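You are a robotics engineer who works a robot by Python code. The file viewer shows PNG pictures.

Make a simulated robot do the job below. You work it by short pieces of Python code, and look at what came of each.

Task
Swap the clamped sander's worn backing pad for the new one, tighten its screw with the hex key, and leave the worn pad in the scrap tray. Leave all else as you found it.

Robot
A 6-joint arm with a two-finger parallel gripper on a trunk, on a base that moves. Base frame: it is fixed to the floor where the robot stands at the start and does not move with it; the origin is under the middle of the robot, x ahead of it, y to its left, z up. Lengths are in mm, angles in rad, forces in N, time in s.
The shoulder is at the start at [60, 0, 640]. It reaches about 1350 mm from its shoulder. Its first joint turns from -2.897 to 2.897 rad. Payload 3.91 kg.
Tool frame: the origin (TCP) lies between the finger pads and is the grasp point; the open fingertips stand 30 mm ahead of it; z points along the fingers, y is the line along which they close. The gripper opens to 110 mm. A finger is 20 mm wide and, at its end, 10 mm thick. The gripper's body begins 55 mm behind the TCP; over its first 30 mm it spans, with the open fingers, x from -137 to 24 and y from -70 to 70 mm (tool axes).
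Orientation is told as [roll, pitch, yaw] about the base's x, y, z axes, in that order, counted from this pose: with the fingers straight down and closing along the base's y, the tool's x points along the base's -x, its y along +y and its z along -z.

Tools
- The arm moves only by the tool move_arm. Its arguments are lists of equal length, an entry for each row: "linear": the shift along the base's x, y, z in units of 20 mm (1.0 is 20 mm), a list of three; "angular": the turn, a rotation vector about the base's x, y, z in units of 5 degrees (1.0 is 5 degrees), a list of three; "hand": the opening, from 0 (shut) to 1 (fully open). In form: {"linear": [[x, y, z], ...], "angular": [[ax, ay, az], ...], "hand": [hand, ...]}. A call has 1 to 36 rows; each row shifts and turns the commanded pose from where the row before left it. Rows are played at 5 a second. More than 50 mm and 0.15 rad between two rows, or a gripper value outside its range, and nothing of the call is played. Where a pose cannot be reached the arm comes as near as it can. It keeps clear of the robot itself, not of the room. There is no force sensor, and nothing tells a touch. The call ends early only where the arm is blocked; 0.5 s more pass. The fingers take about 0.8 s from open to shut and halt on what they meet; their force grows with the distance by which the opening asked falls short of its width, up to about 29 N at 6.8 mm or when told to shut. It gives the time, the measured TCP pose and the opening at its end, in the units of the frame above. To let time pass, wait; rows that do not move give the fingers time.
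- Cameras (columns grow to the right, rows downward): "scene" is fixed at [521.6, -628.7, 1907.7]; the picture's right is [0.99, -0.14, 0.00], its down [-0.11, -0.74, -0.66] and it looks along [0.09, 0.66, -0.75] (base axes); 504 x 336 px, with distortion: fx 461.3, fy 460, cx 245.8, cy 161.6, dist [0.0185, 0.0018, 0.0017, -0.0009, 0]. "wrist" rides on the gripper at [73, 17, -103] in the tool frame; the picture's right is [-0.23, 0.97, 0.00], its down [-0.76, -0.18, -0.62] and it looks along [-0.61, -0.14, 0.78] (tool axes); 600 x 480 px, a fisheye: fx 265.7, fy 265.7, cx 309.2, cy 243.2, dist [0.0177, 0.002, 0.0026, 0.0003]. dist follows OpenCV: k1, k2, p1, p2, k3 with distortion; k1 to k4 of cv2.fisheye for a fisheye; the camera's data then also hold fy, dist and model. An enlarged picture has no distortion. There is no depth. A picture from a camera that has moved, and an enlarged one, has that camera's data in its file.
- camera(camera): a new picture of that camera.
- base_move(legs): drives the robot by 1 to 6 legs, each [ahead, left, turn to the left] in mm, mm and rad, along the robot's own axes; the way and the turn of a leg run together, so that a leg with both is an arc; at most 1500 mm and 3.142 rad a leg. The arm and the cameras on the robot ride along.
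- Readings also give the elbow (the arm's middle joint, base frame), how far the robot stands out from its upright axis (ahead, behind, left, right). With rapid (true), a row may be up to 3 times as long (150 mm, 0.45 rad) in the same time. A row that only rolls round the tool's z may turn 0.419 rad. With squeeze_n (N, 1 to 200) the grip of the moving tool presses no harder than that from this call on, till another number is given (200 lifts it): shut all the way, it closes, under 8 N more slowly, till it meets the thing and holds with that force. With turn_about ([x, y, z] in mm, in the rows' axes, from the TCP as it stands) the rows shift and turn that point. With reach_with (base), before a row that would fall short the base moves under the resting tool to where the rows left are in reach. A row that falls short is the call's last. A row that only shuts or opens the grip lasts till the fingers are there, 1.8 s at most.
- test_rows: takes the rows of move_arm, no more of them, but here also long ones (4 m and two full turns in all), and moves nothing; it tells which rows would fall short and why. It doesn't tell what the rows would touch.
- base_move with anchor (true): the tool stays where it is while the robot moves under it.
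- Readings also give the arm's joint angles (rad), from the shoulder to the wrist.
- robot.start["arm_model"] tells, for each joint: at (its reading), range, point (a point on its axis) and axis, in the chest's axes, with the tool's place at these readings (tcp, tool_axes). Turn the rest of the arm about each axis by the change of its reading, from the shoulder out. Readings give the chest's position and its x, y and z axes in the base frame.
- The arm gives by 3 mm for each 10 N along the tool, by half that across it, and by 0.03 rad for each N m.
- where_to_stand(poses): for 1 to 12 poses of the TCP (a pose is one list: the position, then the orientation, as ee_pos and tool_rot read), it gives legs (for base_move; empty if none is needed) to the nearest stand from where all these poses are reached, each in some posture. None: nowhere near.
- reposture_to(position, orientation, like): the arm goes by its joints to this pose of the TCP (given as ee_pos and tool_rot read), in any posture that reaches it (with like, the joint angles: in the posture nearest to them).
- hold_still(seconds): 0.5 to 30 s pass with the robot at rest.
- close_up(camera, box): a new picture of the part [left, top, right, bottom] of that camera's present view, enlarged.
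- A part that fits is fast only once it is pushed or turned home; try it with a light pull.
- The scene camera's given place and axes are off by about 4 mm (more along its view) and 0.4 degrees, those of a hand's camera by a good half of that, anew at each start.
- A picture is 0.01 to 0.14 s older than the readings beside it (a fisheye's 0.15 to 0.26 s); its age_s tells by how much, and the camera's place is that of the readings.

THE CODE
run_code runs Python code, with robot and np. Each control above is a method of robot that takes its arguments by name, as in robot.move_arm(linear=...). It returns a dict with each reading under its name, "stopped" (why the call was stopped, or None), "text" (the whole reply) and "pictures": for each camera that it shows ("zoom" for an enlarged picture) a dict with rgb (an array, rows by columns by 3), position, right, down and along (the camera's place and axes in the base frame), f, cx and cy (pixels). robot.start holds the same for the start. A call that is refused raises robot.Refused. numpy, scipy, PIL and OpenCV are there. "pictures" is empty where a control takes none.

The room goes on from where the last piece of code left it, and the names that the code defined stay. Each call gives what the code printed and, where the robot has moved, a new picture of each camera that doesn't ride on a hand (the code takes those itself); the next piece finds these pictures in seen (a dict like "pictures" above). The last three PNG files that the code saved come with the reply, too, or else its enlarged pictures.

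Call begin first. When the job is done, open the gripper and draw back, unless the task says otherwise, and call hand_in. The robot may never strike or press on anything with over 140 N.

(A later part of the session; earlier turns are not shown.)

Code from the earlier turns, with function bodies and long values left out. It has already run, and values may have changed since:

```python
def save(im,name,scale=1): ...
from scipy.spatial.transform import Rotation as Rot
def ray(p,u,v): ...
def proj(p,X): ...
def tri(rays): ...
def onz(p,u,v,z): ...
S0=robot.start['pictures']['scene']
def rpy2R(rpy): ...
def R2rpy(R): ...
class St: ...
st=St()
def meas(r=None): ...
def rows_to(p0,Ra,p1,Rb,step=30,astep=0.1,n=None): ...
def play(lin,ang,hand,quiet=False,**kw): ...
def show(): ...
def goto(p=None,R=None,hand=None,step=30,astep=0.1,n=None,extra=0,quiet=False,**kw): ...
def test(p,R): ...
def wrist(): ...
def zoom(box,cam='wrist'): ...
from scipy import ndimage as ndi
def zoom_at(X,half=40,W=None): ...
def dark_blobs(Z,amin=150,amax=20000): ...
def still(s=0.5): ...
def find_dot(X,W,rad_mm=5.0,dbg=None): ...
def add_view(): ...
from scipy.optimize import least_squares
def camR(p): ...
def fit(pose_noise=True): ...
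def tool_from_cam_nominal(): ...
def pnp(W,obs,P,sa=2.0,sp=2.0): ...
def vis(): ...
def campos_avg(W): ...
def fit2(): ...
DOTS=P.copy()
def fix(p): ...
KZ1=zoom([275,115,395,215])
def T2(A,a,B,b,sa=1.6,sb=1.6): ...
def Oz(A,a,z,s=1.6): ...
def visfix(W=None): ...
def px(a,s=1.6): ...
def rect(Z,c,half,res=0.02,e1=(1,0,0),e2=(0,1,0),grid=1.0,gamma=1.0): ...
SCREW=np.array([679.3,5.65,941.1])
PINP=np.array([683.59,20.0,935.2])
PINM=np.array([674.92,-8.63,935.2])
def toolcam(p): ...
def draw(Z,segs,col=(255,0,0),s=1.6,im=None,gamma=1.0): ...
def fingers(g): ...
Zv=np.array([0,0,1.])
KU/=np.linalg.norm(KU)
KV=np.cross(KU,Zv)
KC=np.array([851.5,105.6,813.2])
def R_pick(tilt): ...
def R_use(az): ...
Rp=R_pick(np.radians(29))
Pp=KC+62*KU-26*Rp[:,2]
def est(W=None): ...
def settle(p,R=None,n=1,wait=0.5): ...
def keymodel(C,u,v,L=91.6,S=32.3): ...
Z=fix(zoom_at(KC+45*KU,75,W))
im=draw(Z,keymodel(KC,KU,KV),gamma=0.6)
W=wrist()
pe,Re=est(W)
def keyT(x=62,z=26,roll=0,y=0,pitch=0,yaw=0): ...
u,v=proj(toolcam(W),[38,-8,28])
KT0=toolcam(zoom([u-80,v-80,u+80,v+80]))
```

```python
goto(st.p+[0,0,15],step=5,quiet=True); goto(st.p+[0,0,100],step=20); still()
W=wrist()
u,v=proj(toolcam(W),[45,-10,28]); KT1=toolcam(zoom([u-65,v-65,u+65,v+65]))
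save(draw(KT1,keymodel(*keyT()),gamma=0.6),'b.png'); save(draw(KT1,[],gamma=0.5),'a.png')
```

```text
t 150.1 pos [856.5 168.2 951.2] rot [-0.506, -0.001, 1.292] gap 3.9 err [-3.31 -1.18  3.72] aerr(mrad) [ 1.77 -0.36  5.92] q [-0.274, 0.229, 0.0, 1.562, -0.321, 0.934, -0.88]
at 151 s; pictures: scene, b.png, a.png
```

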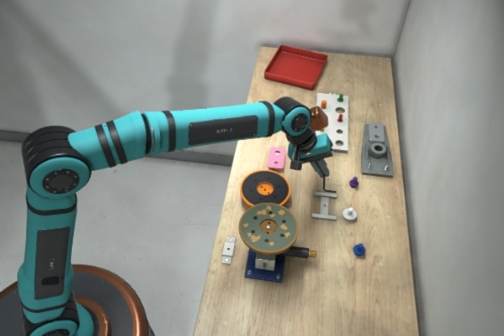

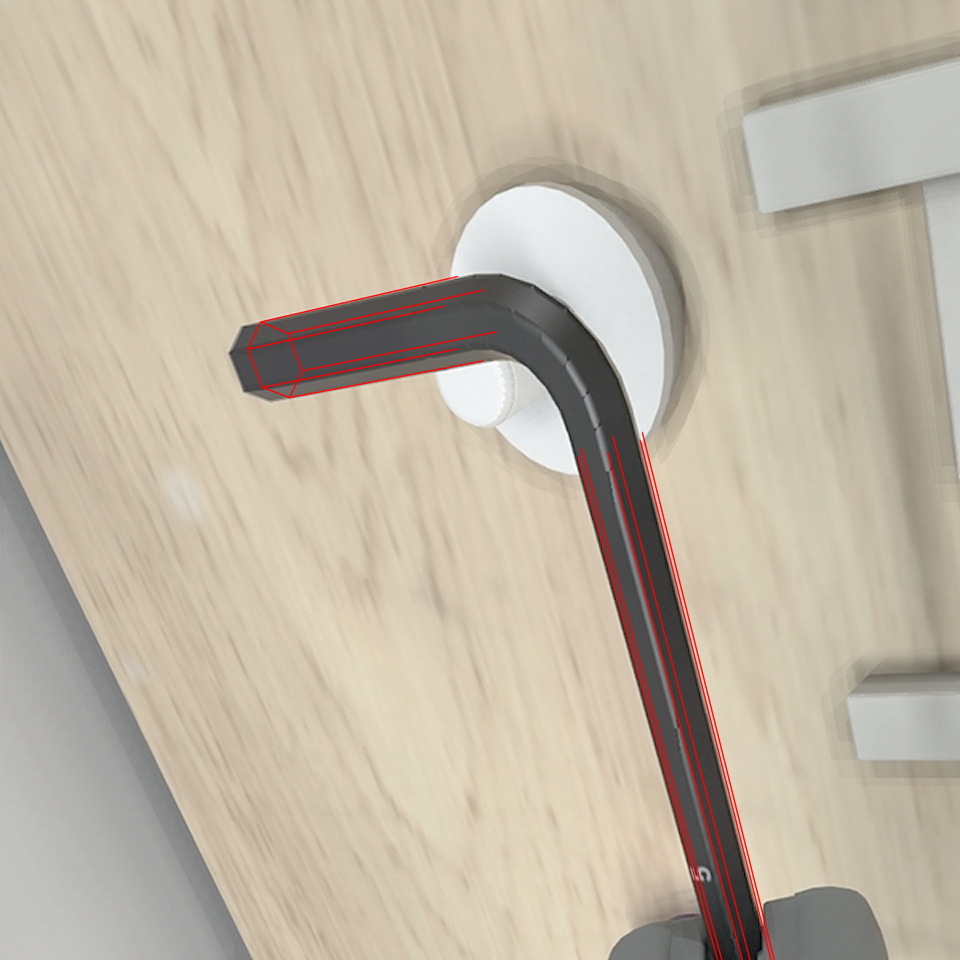

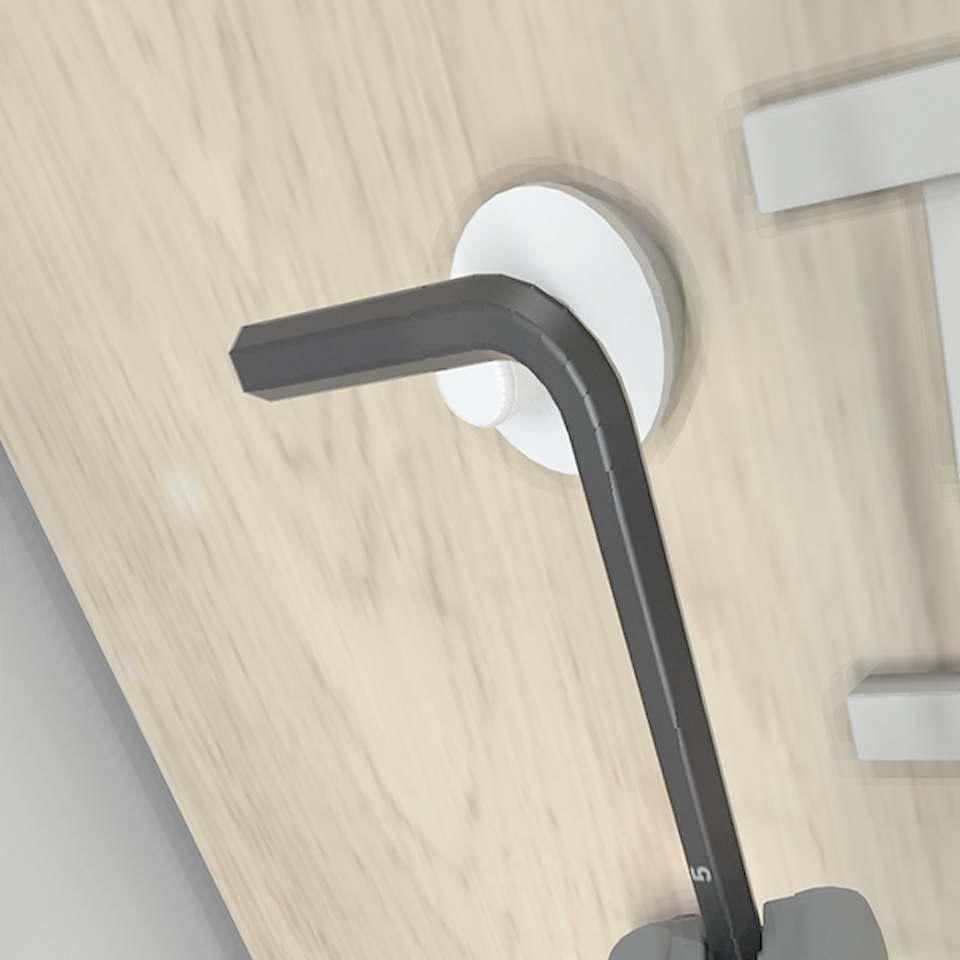

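```python
from scipy.spatial import ConvexHull
def key_outline(Z,C,u,v,S,smax=45):
    """list of 3D sample points (as coefficients on C,u,v,n) on silhouette edges with 2D outward normals"""
    n=np.cross(v,u); rc=2.887; out=[]
    def P(c): return C+c[0]*u+c[1]*v+c[2]*n
    ang=np.arange(6)*np.pi/3
    for leg in (0,1):
        if leg==0: cs=[np.array([s,rc*np.cos(a),rc*np.sin(a)]) for s in (13,smax) for a in ang]
        else: cs=[np.array([rc*np.cos(a),s,rc*np.sin(a)]) for s in (13,S) for a in ang]
        uv=proj(Z,[P(c) for c in cs]); hv=ConvexHull(uv).vertices; cen=uv.mean(0)
        for i,j in zip(hv,np.roll(hv,-1)):
            side=(i<6)!=(j<6); tip=(leg==1 and i>=6 and j>=6)
            if not(side or tip): continue
            d=uv[j]-uv[i]; 
            if np.linalg.norm(d)<5: continue
            nn=np.array([d[1],-d[0]])/np.linalg.norm(d)
            if nn@(uv[i]-cen)<0: nn=-nn
            for t in (np.linspace(.05,.95,10) if side else (.3,.5,.7)):
                out.append((cs[i]*(1-t)+cs[j]*t,nn,tip))
    return out
def edge_search(G,uv,nn,w):
    t=np.arange(-w,w+.01,.25); p=uv[None]+t[:,None]*nn[None]
    if p.min()<1 or p[:,0].max()>G.shape[1]-2 or p[:,1].max()>G.shape[0]-2: return None
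    g=ndi.map_coordinates(G,[p[:,1],p[:,0]],order=1); d=np.gradient(ndi.gaussian_filter1d(g,3)); k=d.argmax()
    if d[k]<1.2 or k in (0,len(t)-1): return None
    return uv+t[k]*nn
def fitkey(Z,model,x0,sig,S=32.6,smax=45,ws=(14,6,4),extra=None):
    G=Z['rgb'].astype(float).mean(2); x=np.array(x0,float); x0=np.array(x0,float)
    for w in ws:
        C,u,v=model(*x); obs=[]
        for c,nn,tip in key_outline(Z,C,u,v,S,smax):
            e=edge_search(G,proj(Z,C+c[0]*u+c[1]*v+c[2]*np.cross(v,u)),nn,w)
            if e is not None: obs.append((c,nn,e))
        cs=np.array([o[0] for o in obs]); ns=np.array([o[1] for o in obs]); es=np.array([o[2] for o in obs])
        def res(x):
            C,u,v=model(*x); uv=proj(Z,C+cs@np.array([u,v,np.cross(v,u)]))
            r=((uv-es)*ns).sum(1)/0.7; r=np.sign(r)*np.sqrt(2*np.log1p(r*r/2)*1.0+1e-12)
            return np.r_[r,(x-x0)/sig]
        s=least_squares(res,x); x=s.x
    sd=np.sqrt(np.diag(np.linalg.inv(s.jac.T@s.jac)))
    print('fitkey',x,'sd',sd,'n',len(obs),'cost',round(2*s.cost,1)); return x
# length of the short leg from the pictures on the rest
def keyW(dx,dy,a,S=0):
    M=Rot.from_euler('z',np.radians(a)).as_matrix(); return KC+[dx,dy,0],M@KU,M@KV
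for S in (32.3,32.6,33.0,33.4):
    print(S); fitkey(fix(KZ1),keyW,[0,0,0],[2,2,2],S=S,smax=85); 
    kx=fitkey(KT1,keyT,[62,25,0,0,0,0],[2,1.5,2,.5,.7,.4],S=S)
```

```text
32.3
fitkey [-0.19 -0.26  0.2 ] sd [0.06 0.06 0.08] n 49 cost 71.9
fitkey [61.94 26.44  3.07 -0.5   0.73  0.18] sd [0.07 0.6  0.33 0.1  0.29 0.11] n 49 cost 9.6
32.6
fitkey [-0.4   0.04 -0.27] sd [0.06 0.07 0.09] n 49 cost 76.6
fitkey [61.92 26.55  2.66 -0.51  0.63  0.16] sd [0.07 0.6  0.32 0.1  0.29 0.11] n 49 cost 7.6
33.0
fitkey [-0.65  0.28 -0.63] sd [0.05 0.06 0.08] n 49 cost 69.7
fitkey [61.9  26.63  2.   -0.51  0.54  0.14] sd [0.07 0.61 0.32 0.1  0.28 0.11] n 49 cost 7.2
33.4
fitkey [-0.98  0.51 -0.93] sd [0.06 0.06 0.08] n 49 cost 75.7
fitkey [61.89 26.56  1.41 -0.51  0.41  0.14] sd [0.07 0.61 0.32 0.1  0.27 0.12] n 49 cost 7.0
at 151 s; pictures: none, as the robot has not moved
```

```python
KS=33.0; kx=fitkey(KT1,keyT,[62,25,0,0,0,0],[2,1.5,2,.5,.7,.4],S=KS)
def key_pose(az,tip,kin):
    """tool pose that puts the key's tip at tip with the long arm at azimuth az (deg), short leg down"""
    C,u,v=kin; U=np.array([np.cos(np.radians(az)),np.sin(np.radians(az)),0]); V=-Zv
    R=np.stack([U,V,np.cross(U,V)],1)@np.stack([u,v,np.cross(u,v)],1).T
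    return np.array(tip,float)-R@(C+KS*v),R
kin=keyT(*kx)
goto([800,120,1080],step=30); goto([740,20,1090],[0,0,0],astep=0.12)
p,R=key_pose(-70.5,SCREW+[0,0,80],kin); test(p,R); goto(p,R,astep=0.1)
p,R=key_pose(-70.5,SCREW+[0,0,15],kin); goto(p,R,step=15); still()
W=wrist(); save(W,'a.png',1.5); ap=visfix(W)
Z=ap(zoom_at(SCREW+[0,0,15],50,W)); C,u,v=kin
save(draw(Z,keymodel(ap.p+ap.R@C,ap.R@u,ap.R@v,S=KS),gamma=0.7),'b.png'); print('tip-screw',ap.p+ap.R@(C+KS*v)-SCREW, ap.R@u, ap.R@v)
save(zoom([226,199,310,255],'scene'),'c.png',2)
```

```text
fitkey [61.9  26.63  2.   -0.51  0.54  0.14] sd [0.07 0.61 0.32 0.1  0.28 0.11] n 49 cost 7.2
t 152.4 pos [ 799.8  120.  1080.9] rot [-0.506, -0.001, 1.292] gap 3.9 err [-0.2  0.   0.9] aerr(mrad) [ 1.77 -0.36  5.92] q [-0.225, 0.105, 0.0, 1.478, -0.262, 1.117, -1.004]
t 156.1 pos [ 737.5   20.1 1091.9] rot [-0.003, 0.004, 0.003] gap 3.9 err [-2.5  0.1  1.9] aerr(mrad) [-3.01  4.    3.01] q [-0.031, 0.143, 0.0, 1.365, -0.002, 1.632, 0.028]
every row is in reach
t 159.9 pos [ 675.4  -60.7 1071.4] rot [1.079, -0.01, -1.24] gap 3.9 err [-2.55 -0.47  4.35] aerr(mrad) [-4.26  1.77 -2.44] q [0.26, -0.229, 0.0, 1.991, 0.986, 0.623, 0.37]
t 161.4 pos [ 673.6  -59.7 1005.6] rot [1.079, -0.01, -1.24] gap 3.9 err [-4.35  0.53  3.55] aerr(mrad) [-4.26  1.77 -2.44] q [0.262, -0.213, 0.0, 2.098, 1.145, 0.565, 0.176]
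visfix [0, 1, 2, 4, 5] [ 2.49  0.47  0.39  0.46 -0.14 -0.21] 8.5
tip-screw [-4.77  0.01 18.42] [ 0.33 -0.94  0.  ] [-0. -0. -1.]
at 162 s; pictures: scene, a.png, b.png, c.png
```

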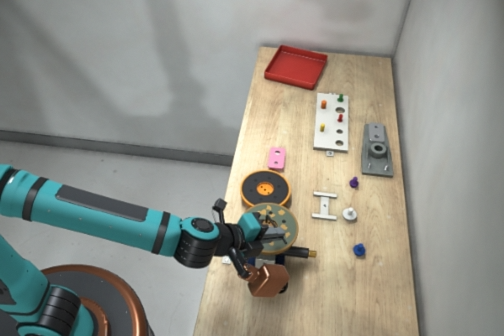

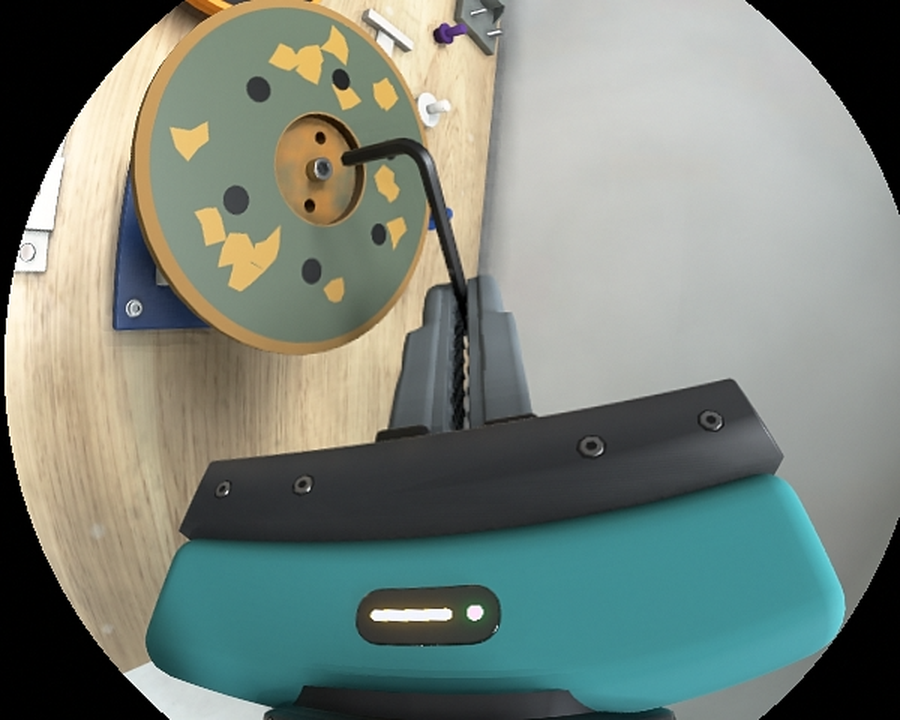

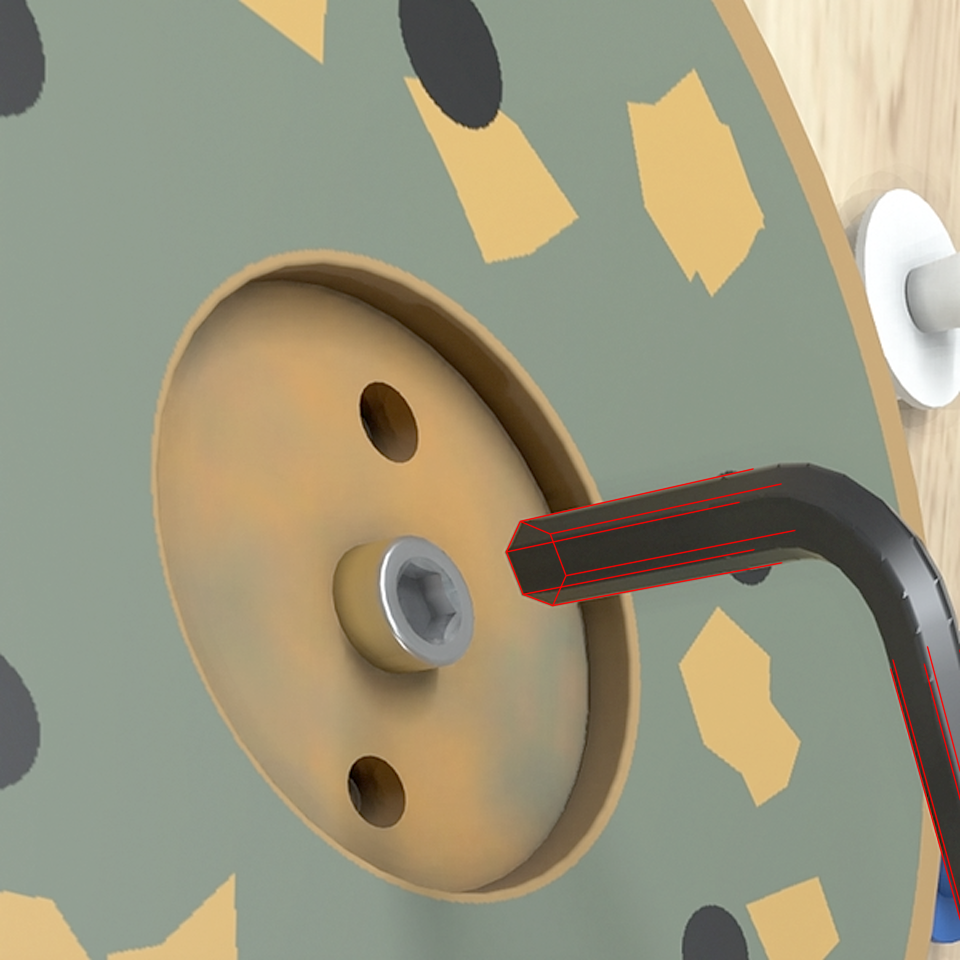

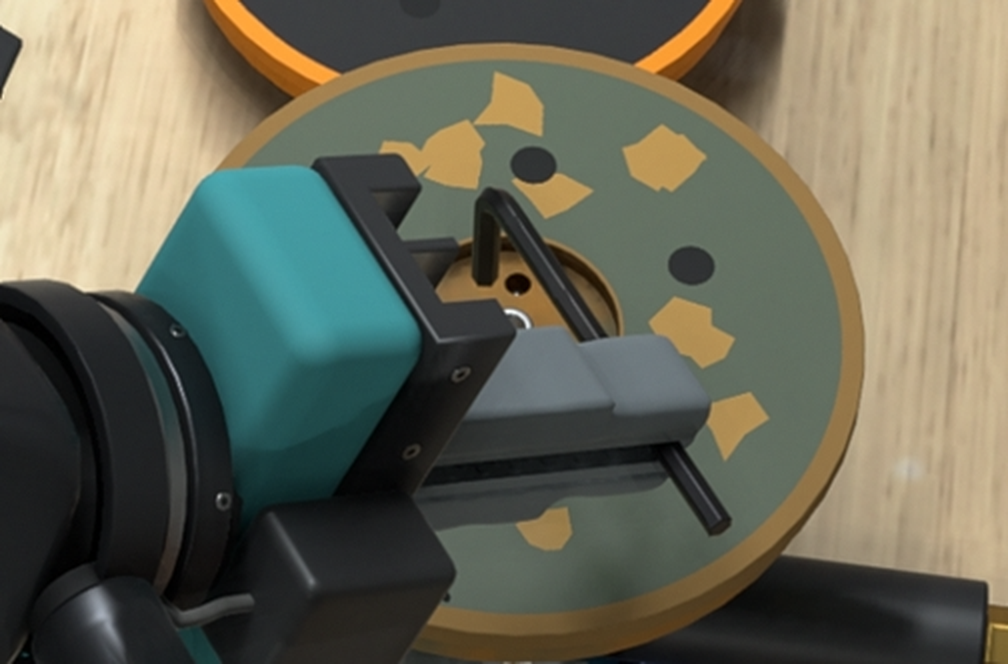

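```python
Zs0=dict(position=S0['position'],right=S0['right'],down=S0['down'],along=S0['along'],f=2733.0,cx=84.7,cy=-198.6)
sp=np.array([px(a,2) for a in [(255,433),(282,270),(462,212),(619,313),(600,478),(415,541),(438,375),(446,331),(429,449)]])
sP=np.vstack([DOTS,SCREW,PINP,PINM])
def sfix(p,e=None):
    e=SCAL if e is None else e
    q=dict(p); Rc=camR(S0)@Rot.from_rotvec(e[:3]*1e-3).as_matrix(); q['position']=S0['position']+e[3:]; q['right'],q['down'],q['along']=Rc.T; return q
s=least_squares(lambda e: np.r_[((proj(sfix(Zs0,e),sP)-sp)/0.4).ravel(),e[:3]/7,e[3:]/4],np.zeros(6)); SCAL=s.x; print(SCAL,(proj(sfix(Zs0),sP)-sp).T)
def move_tip(target,az=-70.5,wait=0.5,step=5):
    """use the dot-solved tool pose to bring the key's tip to target"""
    p,R=key_pose(az,target,kin); goto(st.p+(p-ap.p),R@ap.R.T@st.R,step=step,quiet=True); still(wait)
def look_key(sc=True):
    global ap
    W=wrist(); ap=visfix(W); C,u,v=kin; tip=ap.p+ap.R@(C+KS*v); U=ap.R@u; V=ap.R@v
    print('tip-screw',tip-SCREW,'az',np.degrees(np.arctan2(U[1],U[0])).round(2),'V',np.degrees(V[:2]),'true-cmd',ap.p-st.p,'gap',st.last['finger_gap'])
    segs=keymodel(ap.p+ap.R@C,U,V,S=KS)
    Z=ap(zoom_at(SCREW+[0,0,8],32,W)); save(draw(Z,segs,gamma=0.7),'b.png')
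    Zs=None
    if sc:
        Zs=sfix(zoom([247,210,289,238],'scene')); save(np.vstack([draw(Zs,segs,s=2,gamma=0.7),draw(Zs,[],s=2,gamma=0.7)]),'c.png')
    return Z,Zs
move_tip(SCREW+[0,0,6]); Z,Zs=look_key()
```

```text
[ 4.7   5.65 -2.88  2.8  -0.25  1.79] [[-0.06  0.05 -0.39  0.14  0.02 -0.09  0.45 -0.14  0.04]
 [ 0.21  0.02  0.06  0.08  0.32  0.01 -0.58  0.17 -0.29]]
visfix [0, 1, 2, 4, 5] [ 1.73 -0.23  2.35  0.07 -0.35 -0.25] 6.2
tip-screw [ 1.48 -0.84  6.26] az -70.55 V [-0.26  0.27] true-cmd [-3.01 -0.86  3.64] gap 3.9
at 163 s; pictures: scene, b.png, c.png
```

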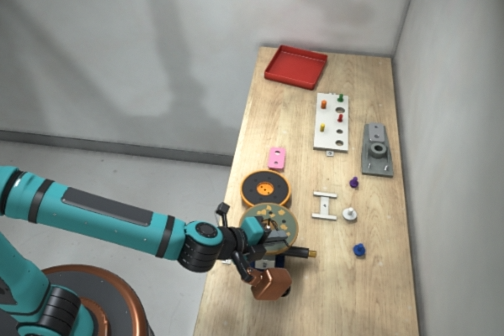

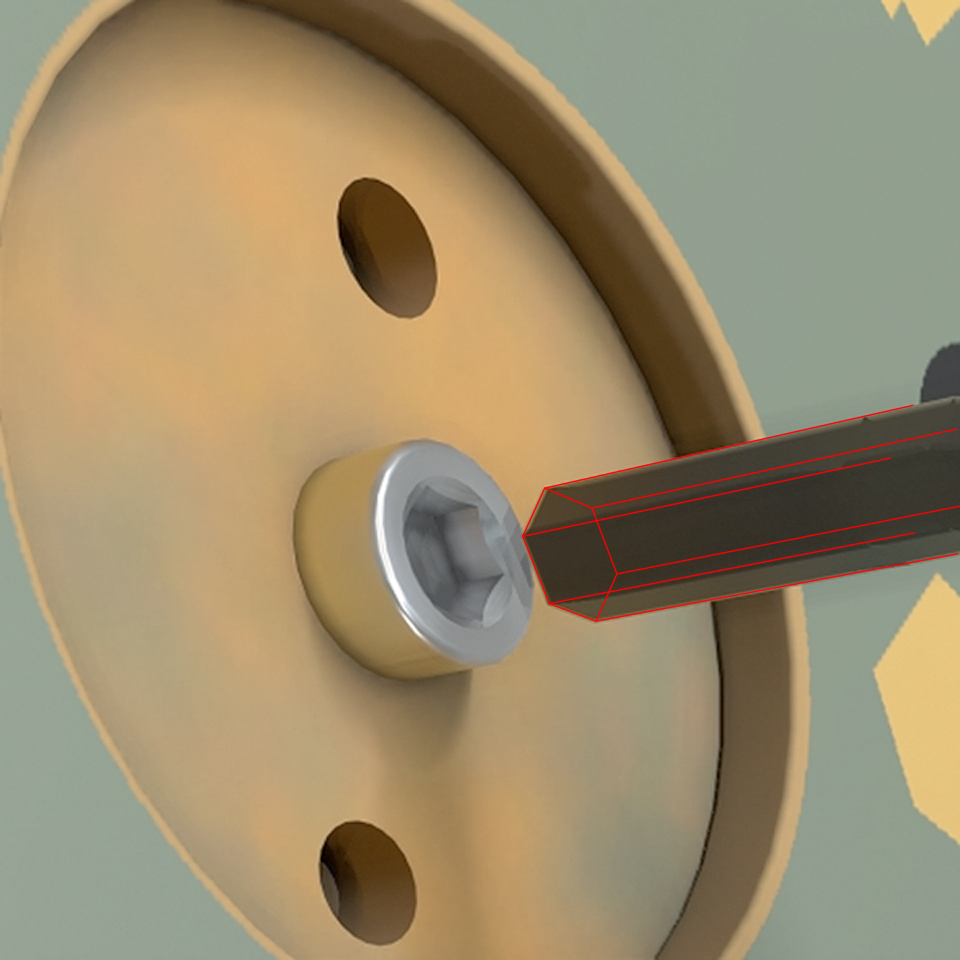

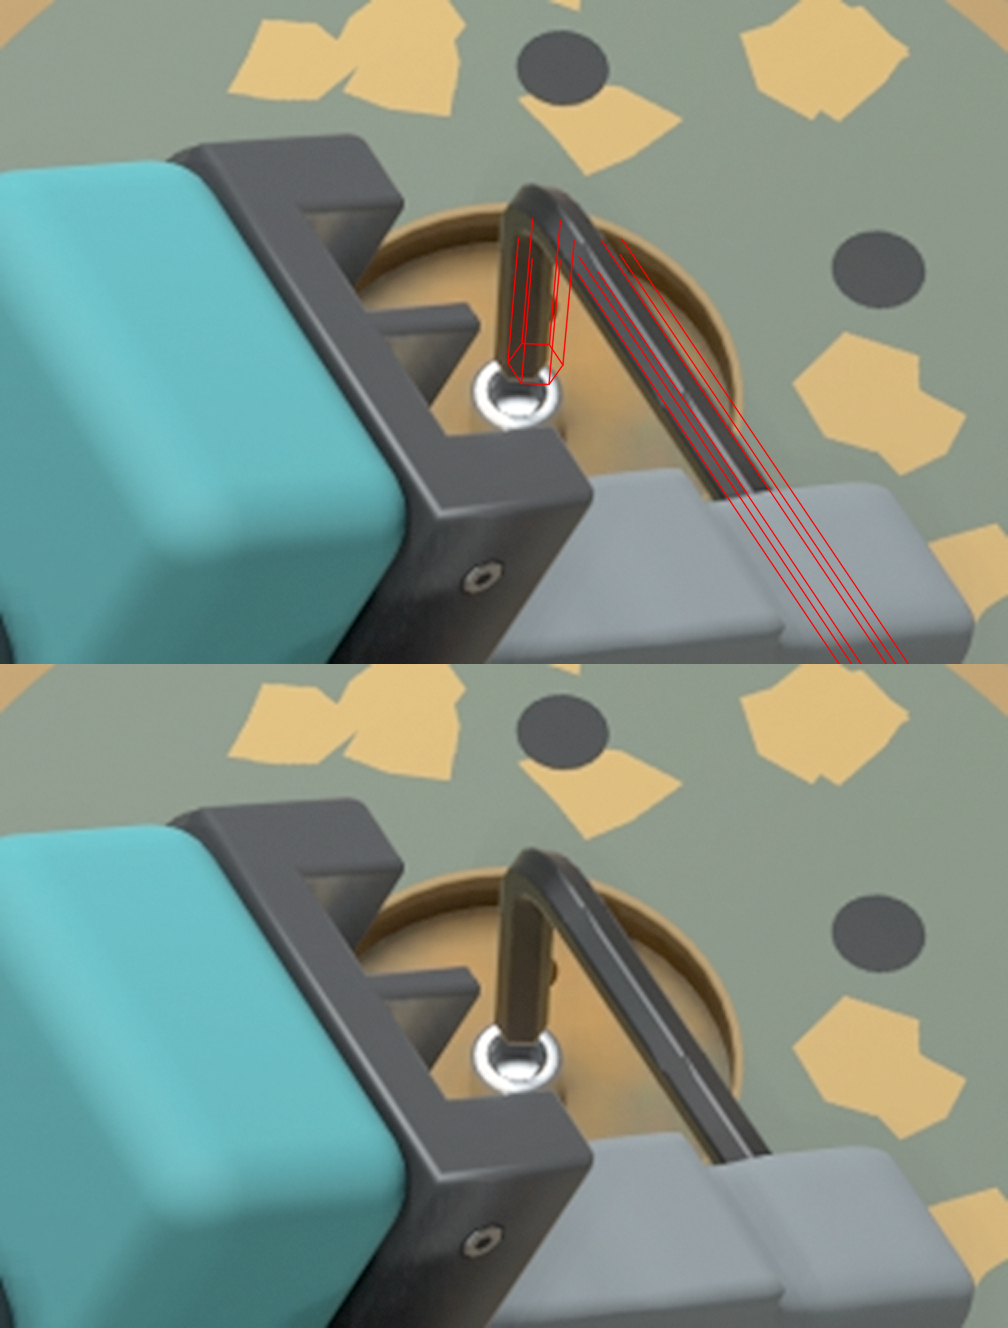

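```python
def to_tool(Z,ap):
    q=dict(Z); q['position']=ap.R.T@(Z['position']-ap.p)
    for k in ('right','down','along'): q[k]=ap.R.T@Z[k]
    return q
def fitkey2(Zl,model,x0,sig,S0_=33.0,sS=0.6,ws=(1,.4,.25),xinit=None):
    """Zl: list of (picture in tool frame, smax, search width)"""
    x0=np.r_[x0,S0_]; sig=np.r_[sig,sS]; x=x0.copy() if xinit is None else np.r_[xinit,S0_]
    for wf in ws:
        C,u,v=model(*x[:-1]); data=[]
        for Z,smax,w in Zl:
            G=Z['rgb'].astype(float).mean(2); obs=[]
            for c,nn,tip in key_outline(Z,C,u,v,x[-1],smax):
                e=edge_search(G,proj(Z,C+c[0]*u+c[1]*v+c[2]*np.cross(v,u)),nn,max(3,w*wf))
                if e is not None: obs.append((c,nn,e,tip))
            data.append((Z,np.array([o[0] for o in obs]),np.array([o[1] for o in obs]),np.array([o[2] for o in obs]),np.array([o[3] for o in obs])))
        def res(xx):
            C,u,v=model(*xx[:-1]); out=[(xx-x0)/sig]
            for Z,cs,ns,es,tp in data:
                cs=cs.copy(); cs[tp,1]=xx[-1]
                uv=proj(Z,C+cs@np.array([u,v,np.cross(v,u)])); r=((uv-es)*ns).sum(1)/0.7
                out.append(np.sign(r)*np.sqrt(2*np.log1p(r*r/2)+1e-12))
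            return np.concatenate(out)
        s=least_squares(res,x); x=s.x
    print('fitkey2',x,'sd',np.sqrt(np.diag(np.linalg.inv(s.jac.T@s.jac))),[len(d[1]) for d in data],round(2*s.cost,1)); return x
W=wrist(); u,v=proj(toolcam(W),[45,-10,28]); KT2=toolcam(zoom([u-65,v-65,u+65,v+65]))
xx=fitkey2([(KT2,45,14),(to_tool(Zs,ap),40,8)],keyT,[62,24.5,1,-.3,0,0],[2,1.5,2,.5,.7,.4])
kx=xx[:-1]; KS=xx[-1]; kin=keyT(*kx)
Z,Zs=look_key()
```

```text
fitkey2 [62.08 23.93  1.28 -0.19  0.44  0.19 32.68] sd [0.07 0.17 0.23 0.07 0.22 0.11 0.12] [49, 47] 69.4
visfix [0, 1, 2, 4, 5] [ 1.75 -0.25  2.35  0.07 -0.35 -0.25] 6.4
tip-screw [-0.19 -1.23  8.12] az -70.66 V [0.41 0.51] true-cmd [-3.01 -0.86  3.63] gap 3.9
at 163 s; pictures: b.png, c.png
```

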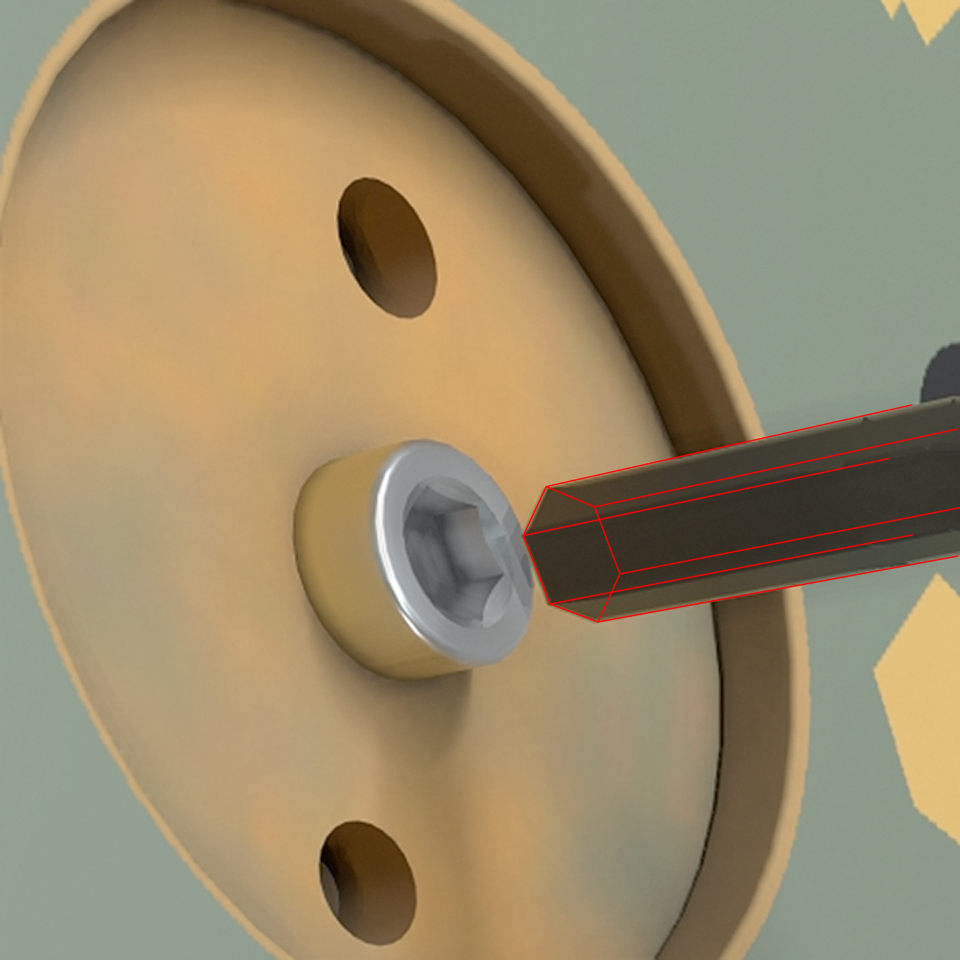

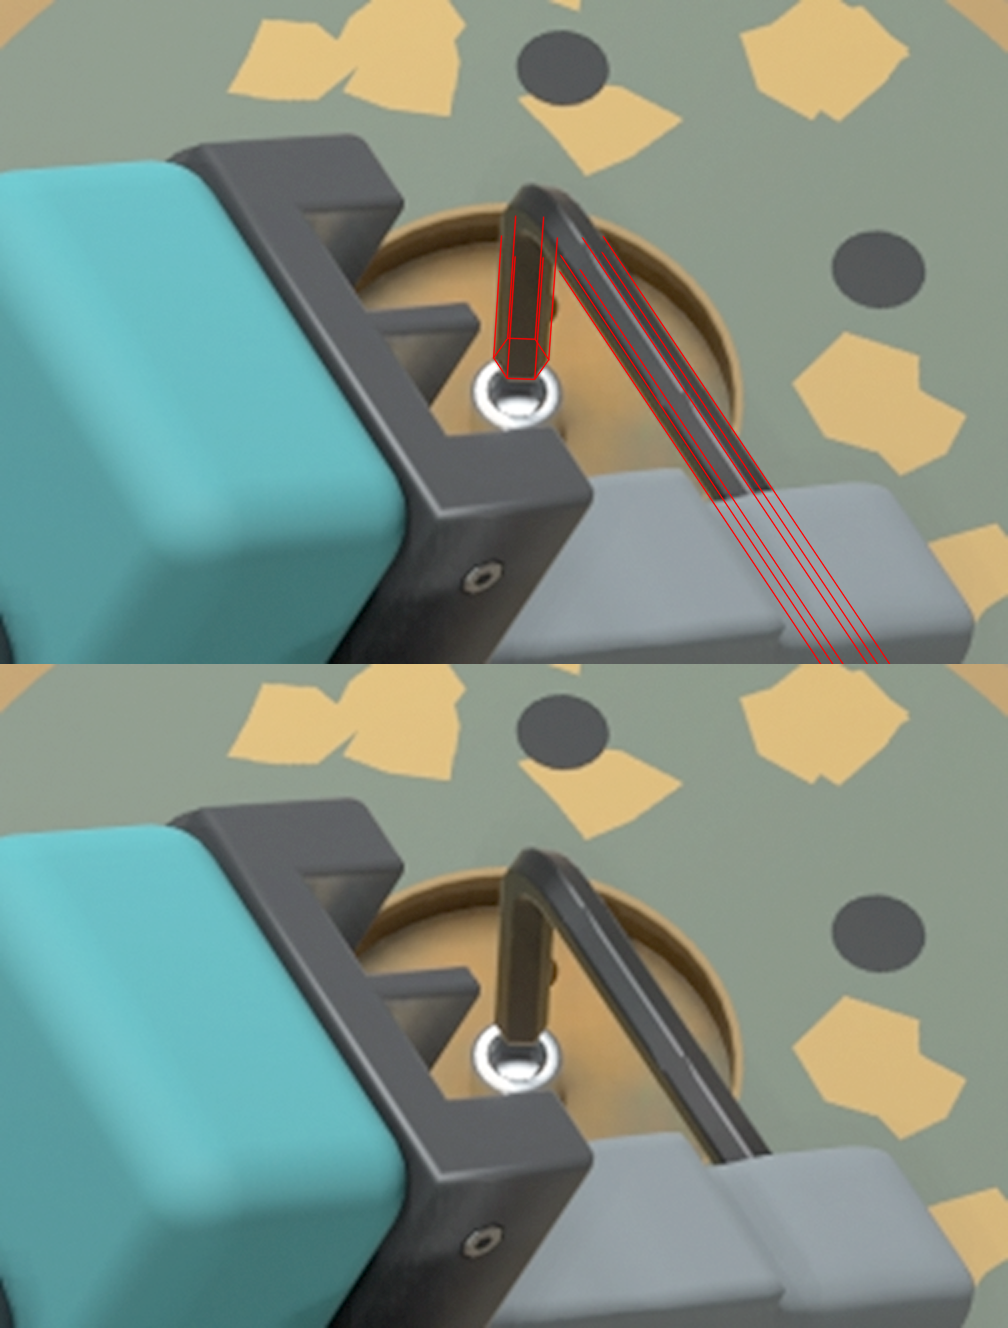

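```python
def tipnow():
    C,u,v=kin; return ap.p+ap.R@(C+KS*v)
def servo_tip(target,az,tol=0.3,ztol=0.7,n=8,gain=0.8):
    global ap
    for i in range(n):
        e=target-tipnow()
        if np.hypot(*e[:2])<tol and abs(e[2])<ztol: print('ok',e); return True
        if i==0 : move_tip(target,az)
        else: goto(st.p+gain*e,quiet=True); still(0.5)
        ap=visfix(); print('   tip err',tipnow()-target)
    return False
move_tip(SCREW+[0,0,3]); ap=visfix(); print(tipnow()-SCREW)
servo_tip(SCREW+[0,0,1.3],-70.5)
Z,Zs=look_key()
```

```text
visfix [0, 1, 2, 4, 5] [ 1.78  0.44  1.37  0.8  -0.15  0.66] 7.1
[0.02 0.36 1.51]
visfix [0, 1, 2, 4, 5] [ 1.02  0.37  2.74  0.44  0.34 -0.47] 8.8
   tip err [-0.45 -0.04  1.16]
visfix [0, 1, 2, 4, 5] [ 1.49  0.61  2.04 -0.34 -0.77  0.43] 10.2
   tip err [ 0.53  0.62 -0.61]
visfix [0, 1, 2, 4, 5] [ 1.76  2.48  1.75  0.39 -0.64 -0.03] 16.2
   tip err [0.6  0.5  0.06]
visfix [0, 1, 2, 4, 5] [ 1.78  2.56  1.79  0.39 -0.64  0.01] 16.0
   tip err [0.59 0.51 0.04]
visfix [0, 1, 2, 4, 5] [ 3.13  0.72  1.45 -0.22  0.38  0.16] 8.1
   tip err [-0.58 -0.5  -0.2 ]
visfix [0, 1, 2, 4, 5] [ 2.36  0.49  1.44  0.26 -0.83 -0.06] 7.9
   tip err [ 0.3  -0.85  1.18]
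visfix [0, 1, 2, 4, 5] [ 1.38 -0.66  1.49  0.71 -1.1  -0.13] 7.5
   tip err [-0.56  0.14 -0.1 ]
visfix [0, 1, 2, 4, 5] [ 2.24  1.59  0.97  0.45 -0.37 -0.96] 11.4
   tip err [-0.53  0.15 -0.1 ]
visfix [0, 1, 2, 4, 5] [ 2.23  1.6   0.96  0.45 -0.37 -0.96] 11.2
tip-screw [-0.53  0.15  1.2 ] az -70.12 V [0.25 0.04] true-cmd [-3.35 -0.09  3.2 ] gap 3.9
at 173 s; pictures: scene, b.png, c.png
```

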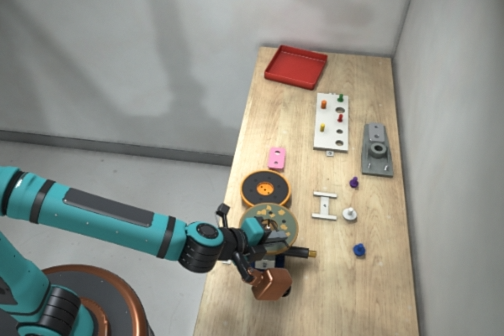

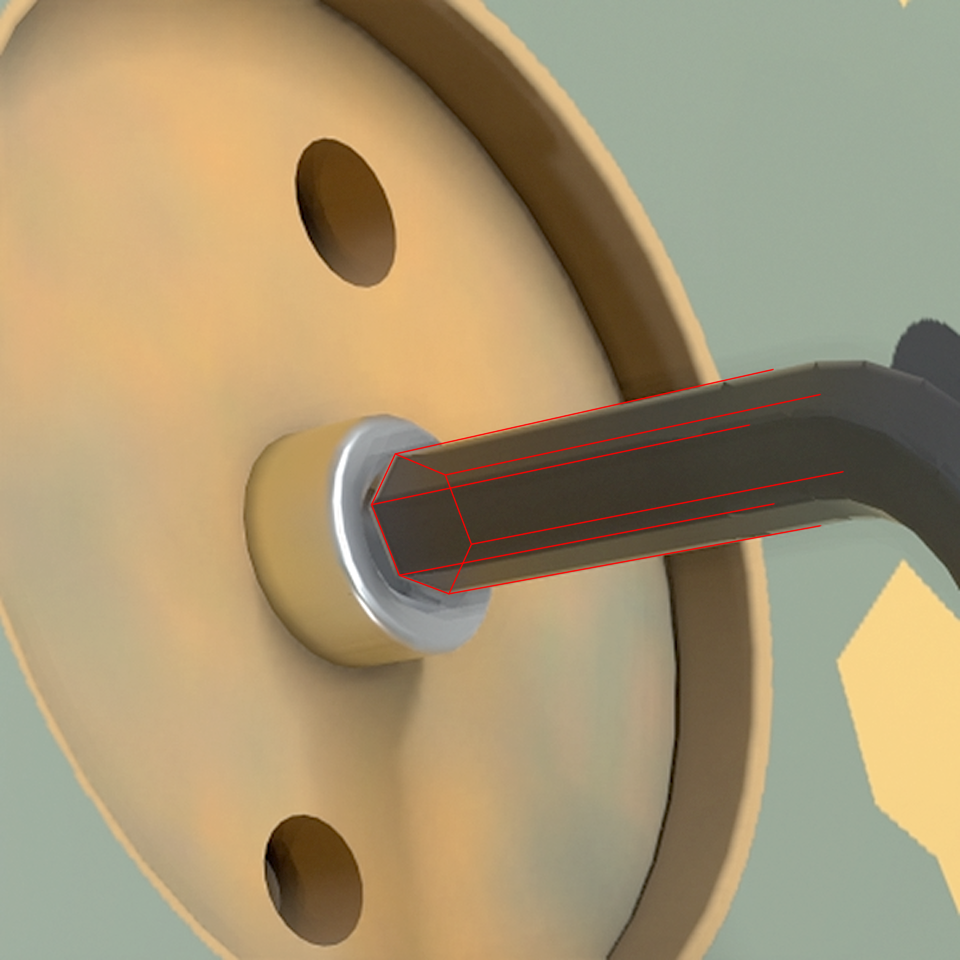

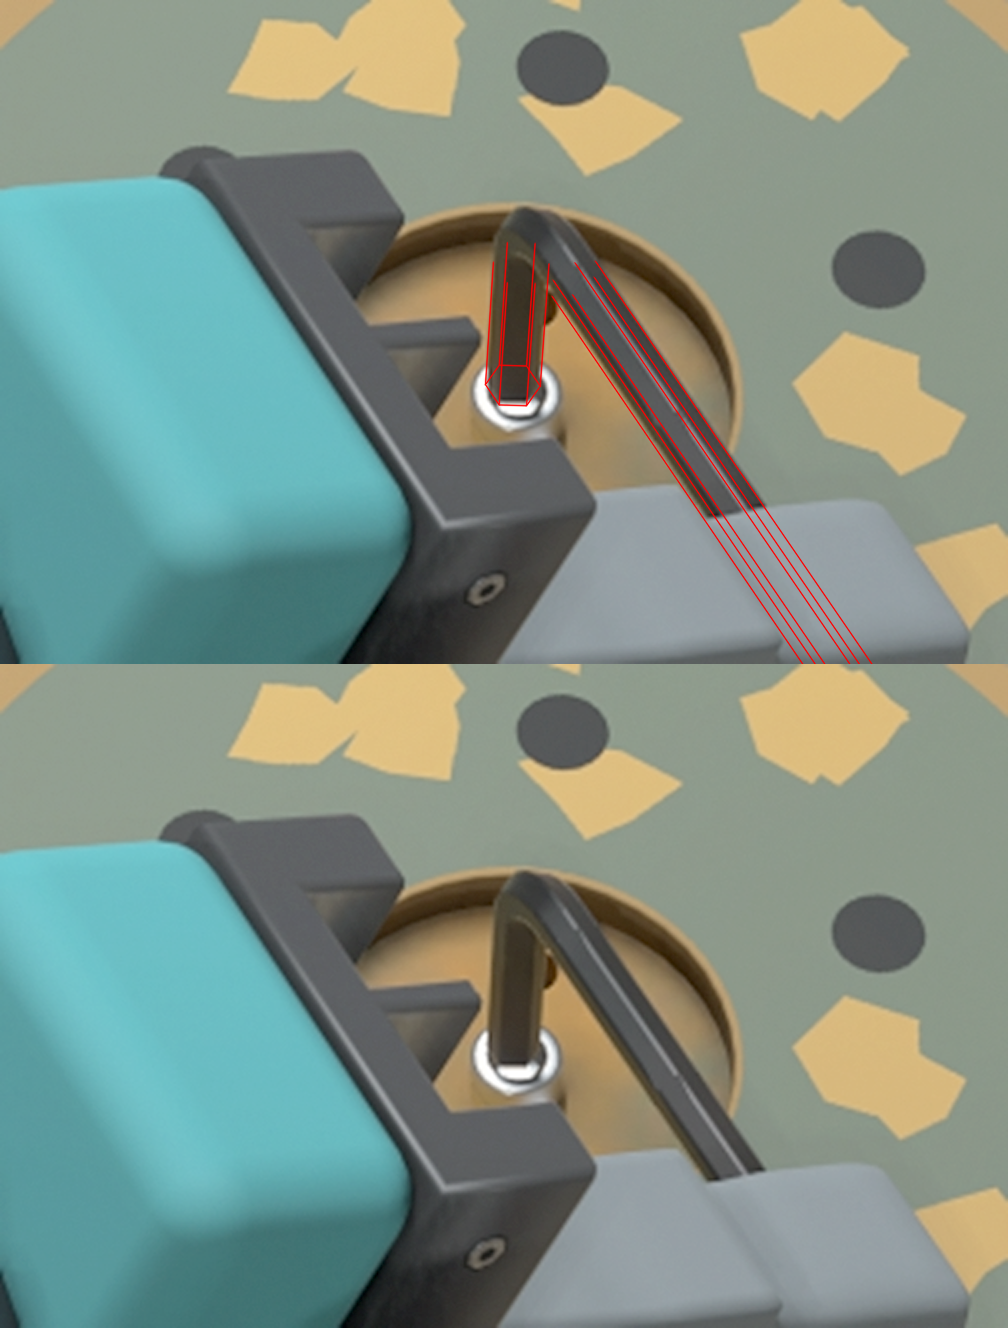

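```python
def qvis():
    global ap
    import io,contextlib
    with contextlib.redirect_stdout(io.StringIO()): ap=visfix()
    print('tip',tipnow()-SCREW,'true-cmd',ap.p-st.p)
for d in [(0.25,0,-1),(0,0,-1),(0,0,-1)]:
    goto(st.p+np.array(d),quiet=True); still(0.5); qvis()
Z,Zs=look_key()
```

```text
tip [-0.35  0.8   0.7 ] true-cmd [-3.41  0.57  3.7 ]
tip [-0.27  0.53 -0.15] true-cmd [-3.4   0.29  3.82]
tip [-0.19  0.2  -0.65] true-cmd [-3.39 -0.23  4.06]
visfix [0, 1, 2, 4, 5] [ 1.38  1.72  2.47  0.53 -0.8  -0.12] 13.5
tip-screw [-0.19  0.2  -0.65] az -70.2 V [0.31 0.3 ] true-cmd [-3.39 -0.23  4.06] gap 3.9
at 176 s; pictures: scene, b.png, c.png
```

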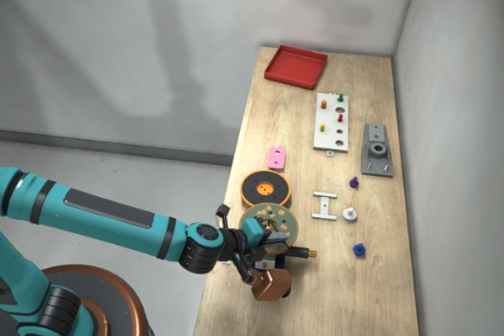

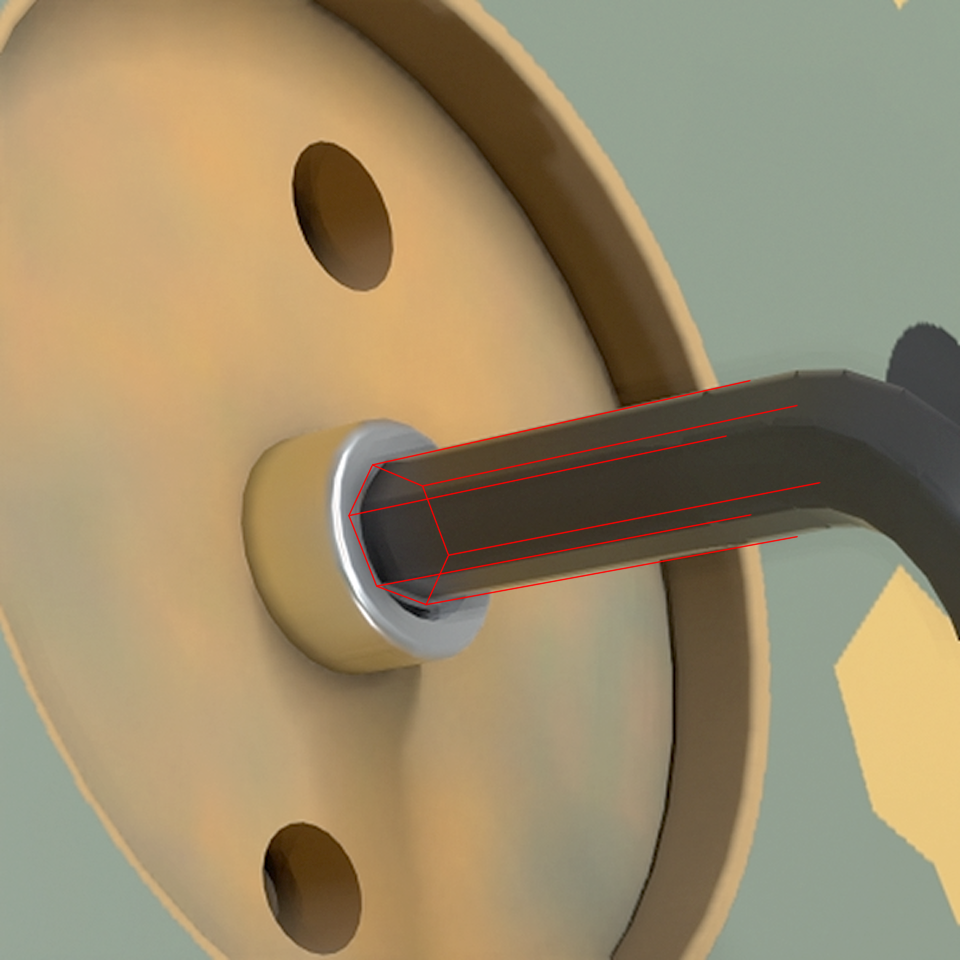

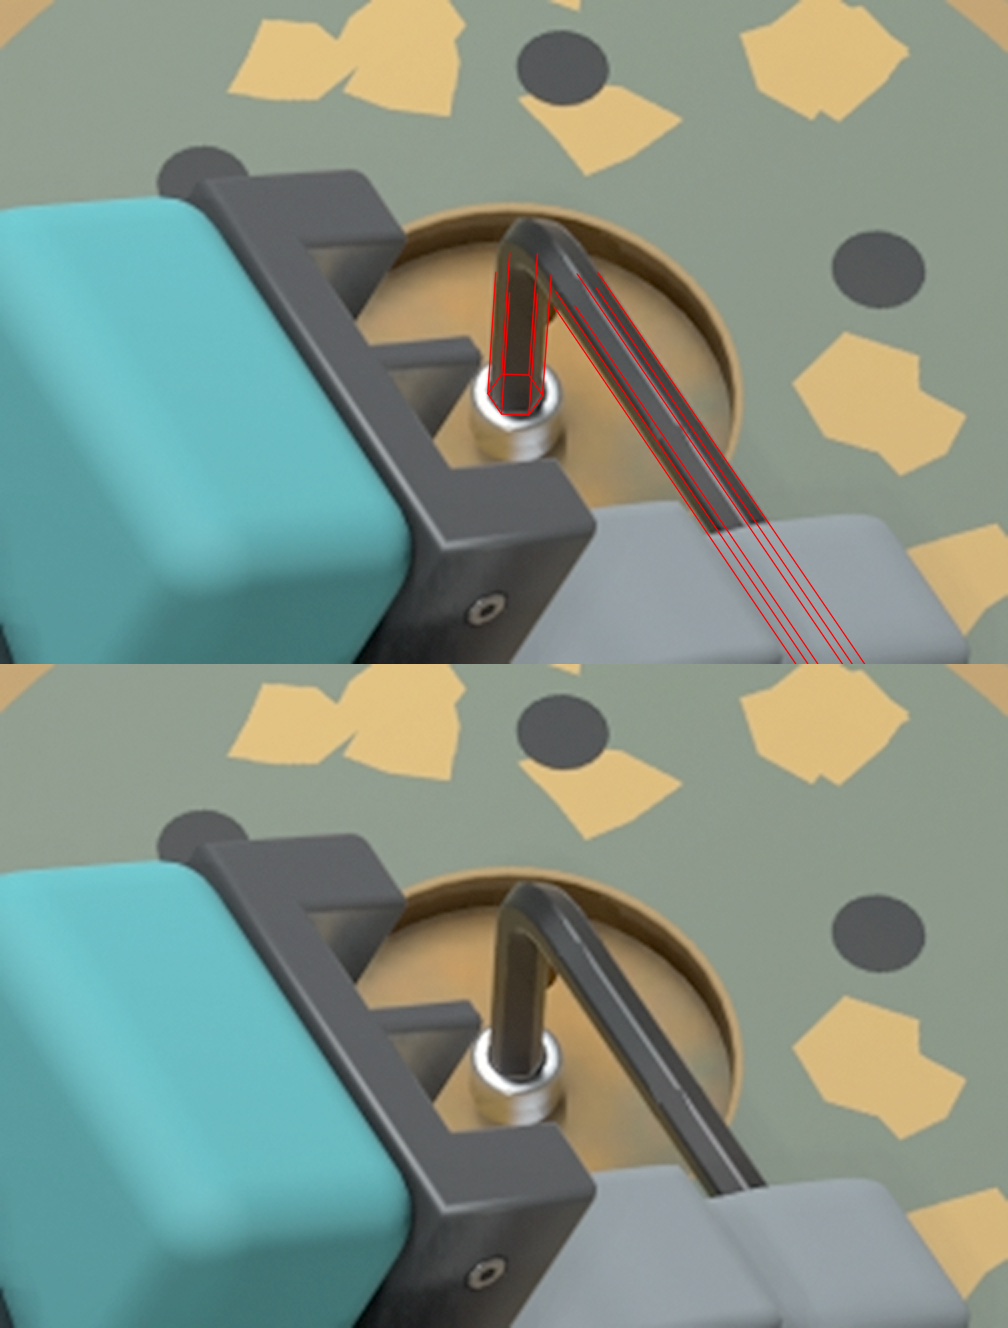

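```python
for d in [(0,-0.2,-1),(0,0,-1),(0,0,-1),(0,0,-0.7)]:
    goto(st.p+np.array(d),quiet=True); still(0.5); qvis()
Z,Zs=look_key()
```

```text
tip [ 0.34  0.31 -0.76] true-cmd [-2.7   0.08  4.95]
tip [-0.06 -0.01 -3.37] true-cmd [-3.38 -0.05  3.62]
tip [-0.18 -0.11 -3.5 ] true-cmd [-3.42 -0.36  4.18]
tip [-0.13 -0.1  -3.57] true-cmd [-3.41 -0.36  4.81]
visfix [0, 1, 2, 4, 5] [ 0.28  1.01  2.08  0.7  -0.39  0.11] 7.1
tip-screw [-0.13 -0.1  -3.57] az -70.24 V [0.34 0.32] true-cmd [-3.41 -0.36  4.81] gap 4.2
at 180 s; pictures: scene, b.png, c.png
```

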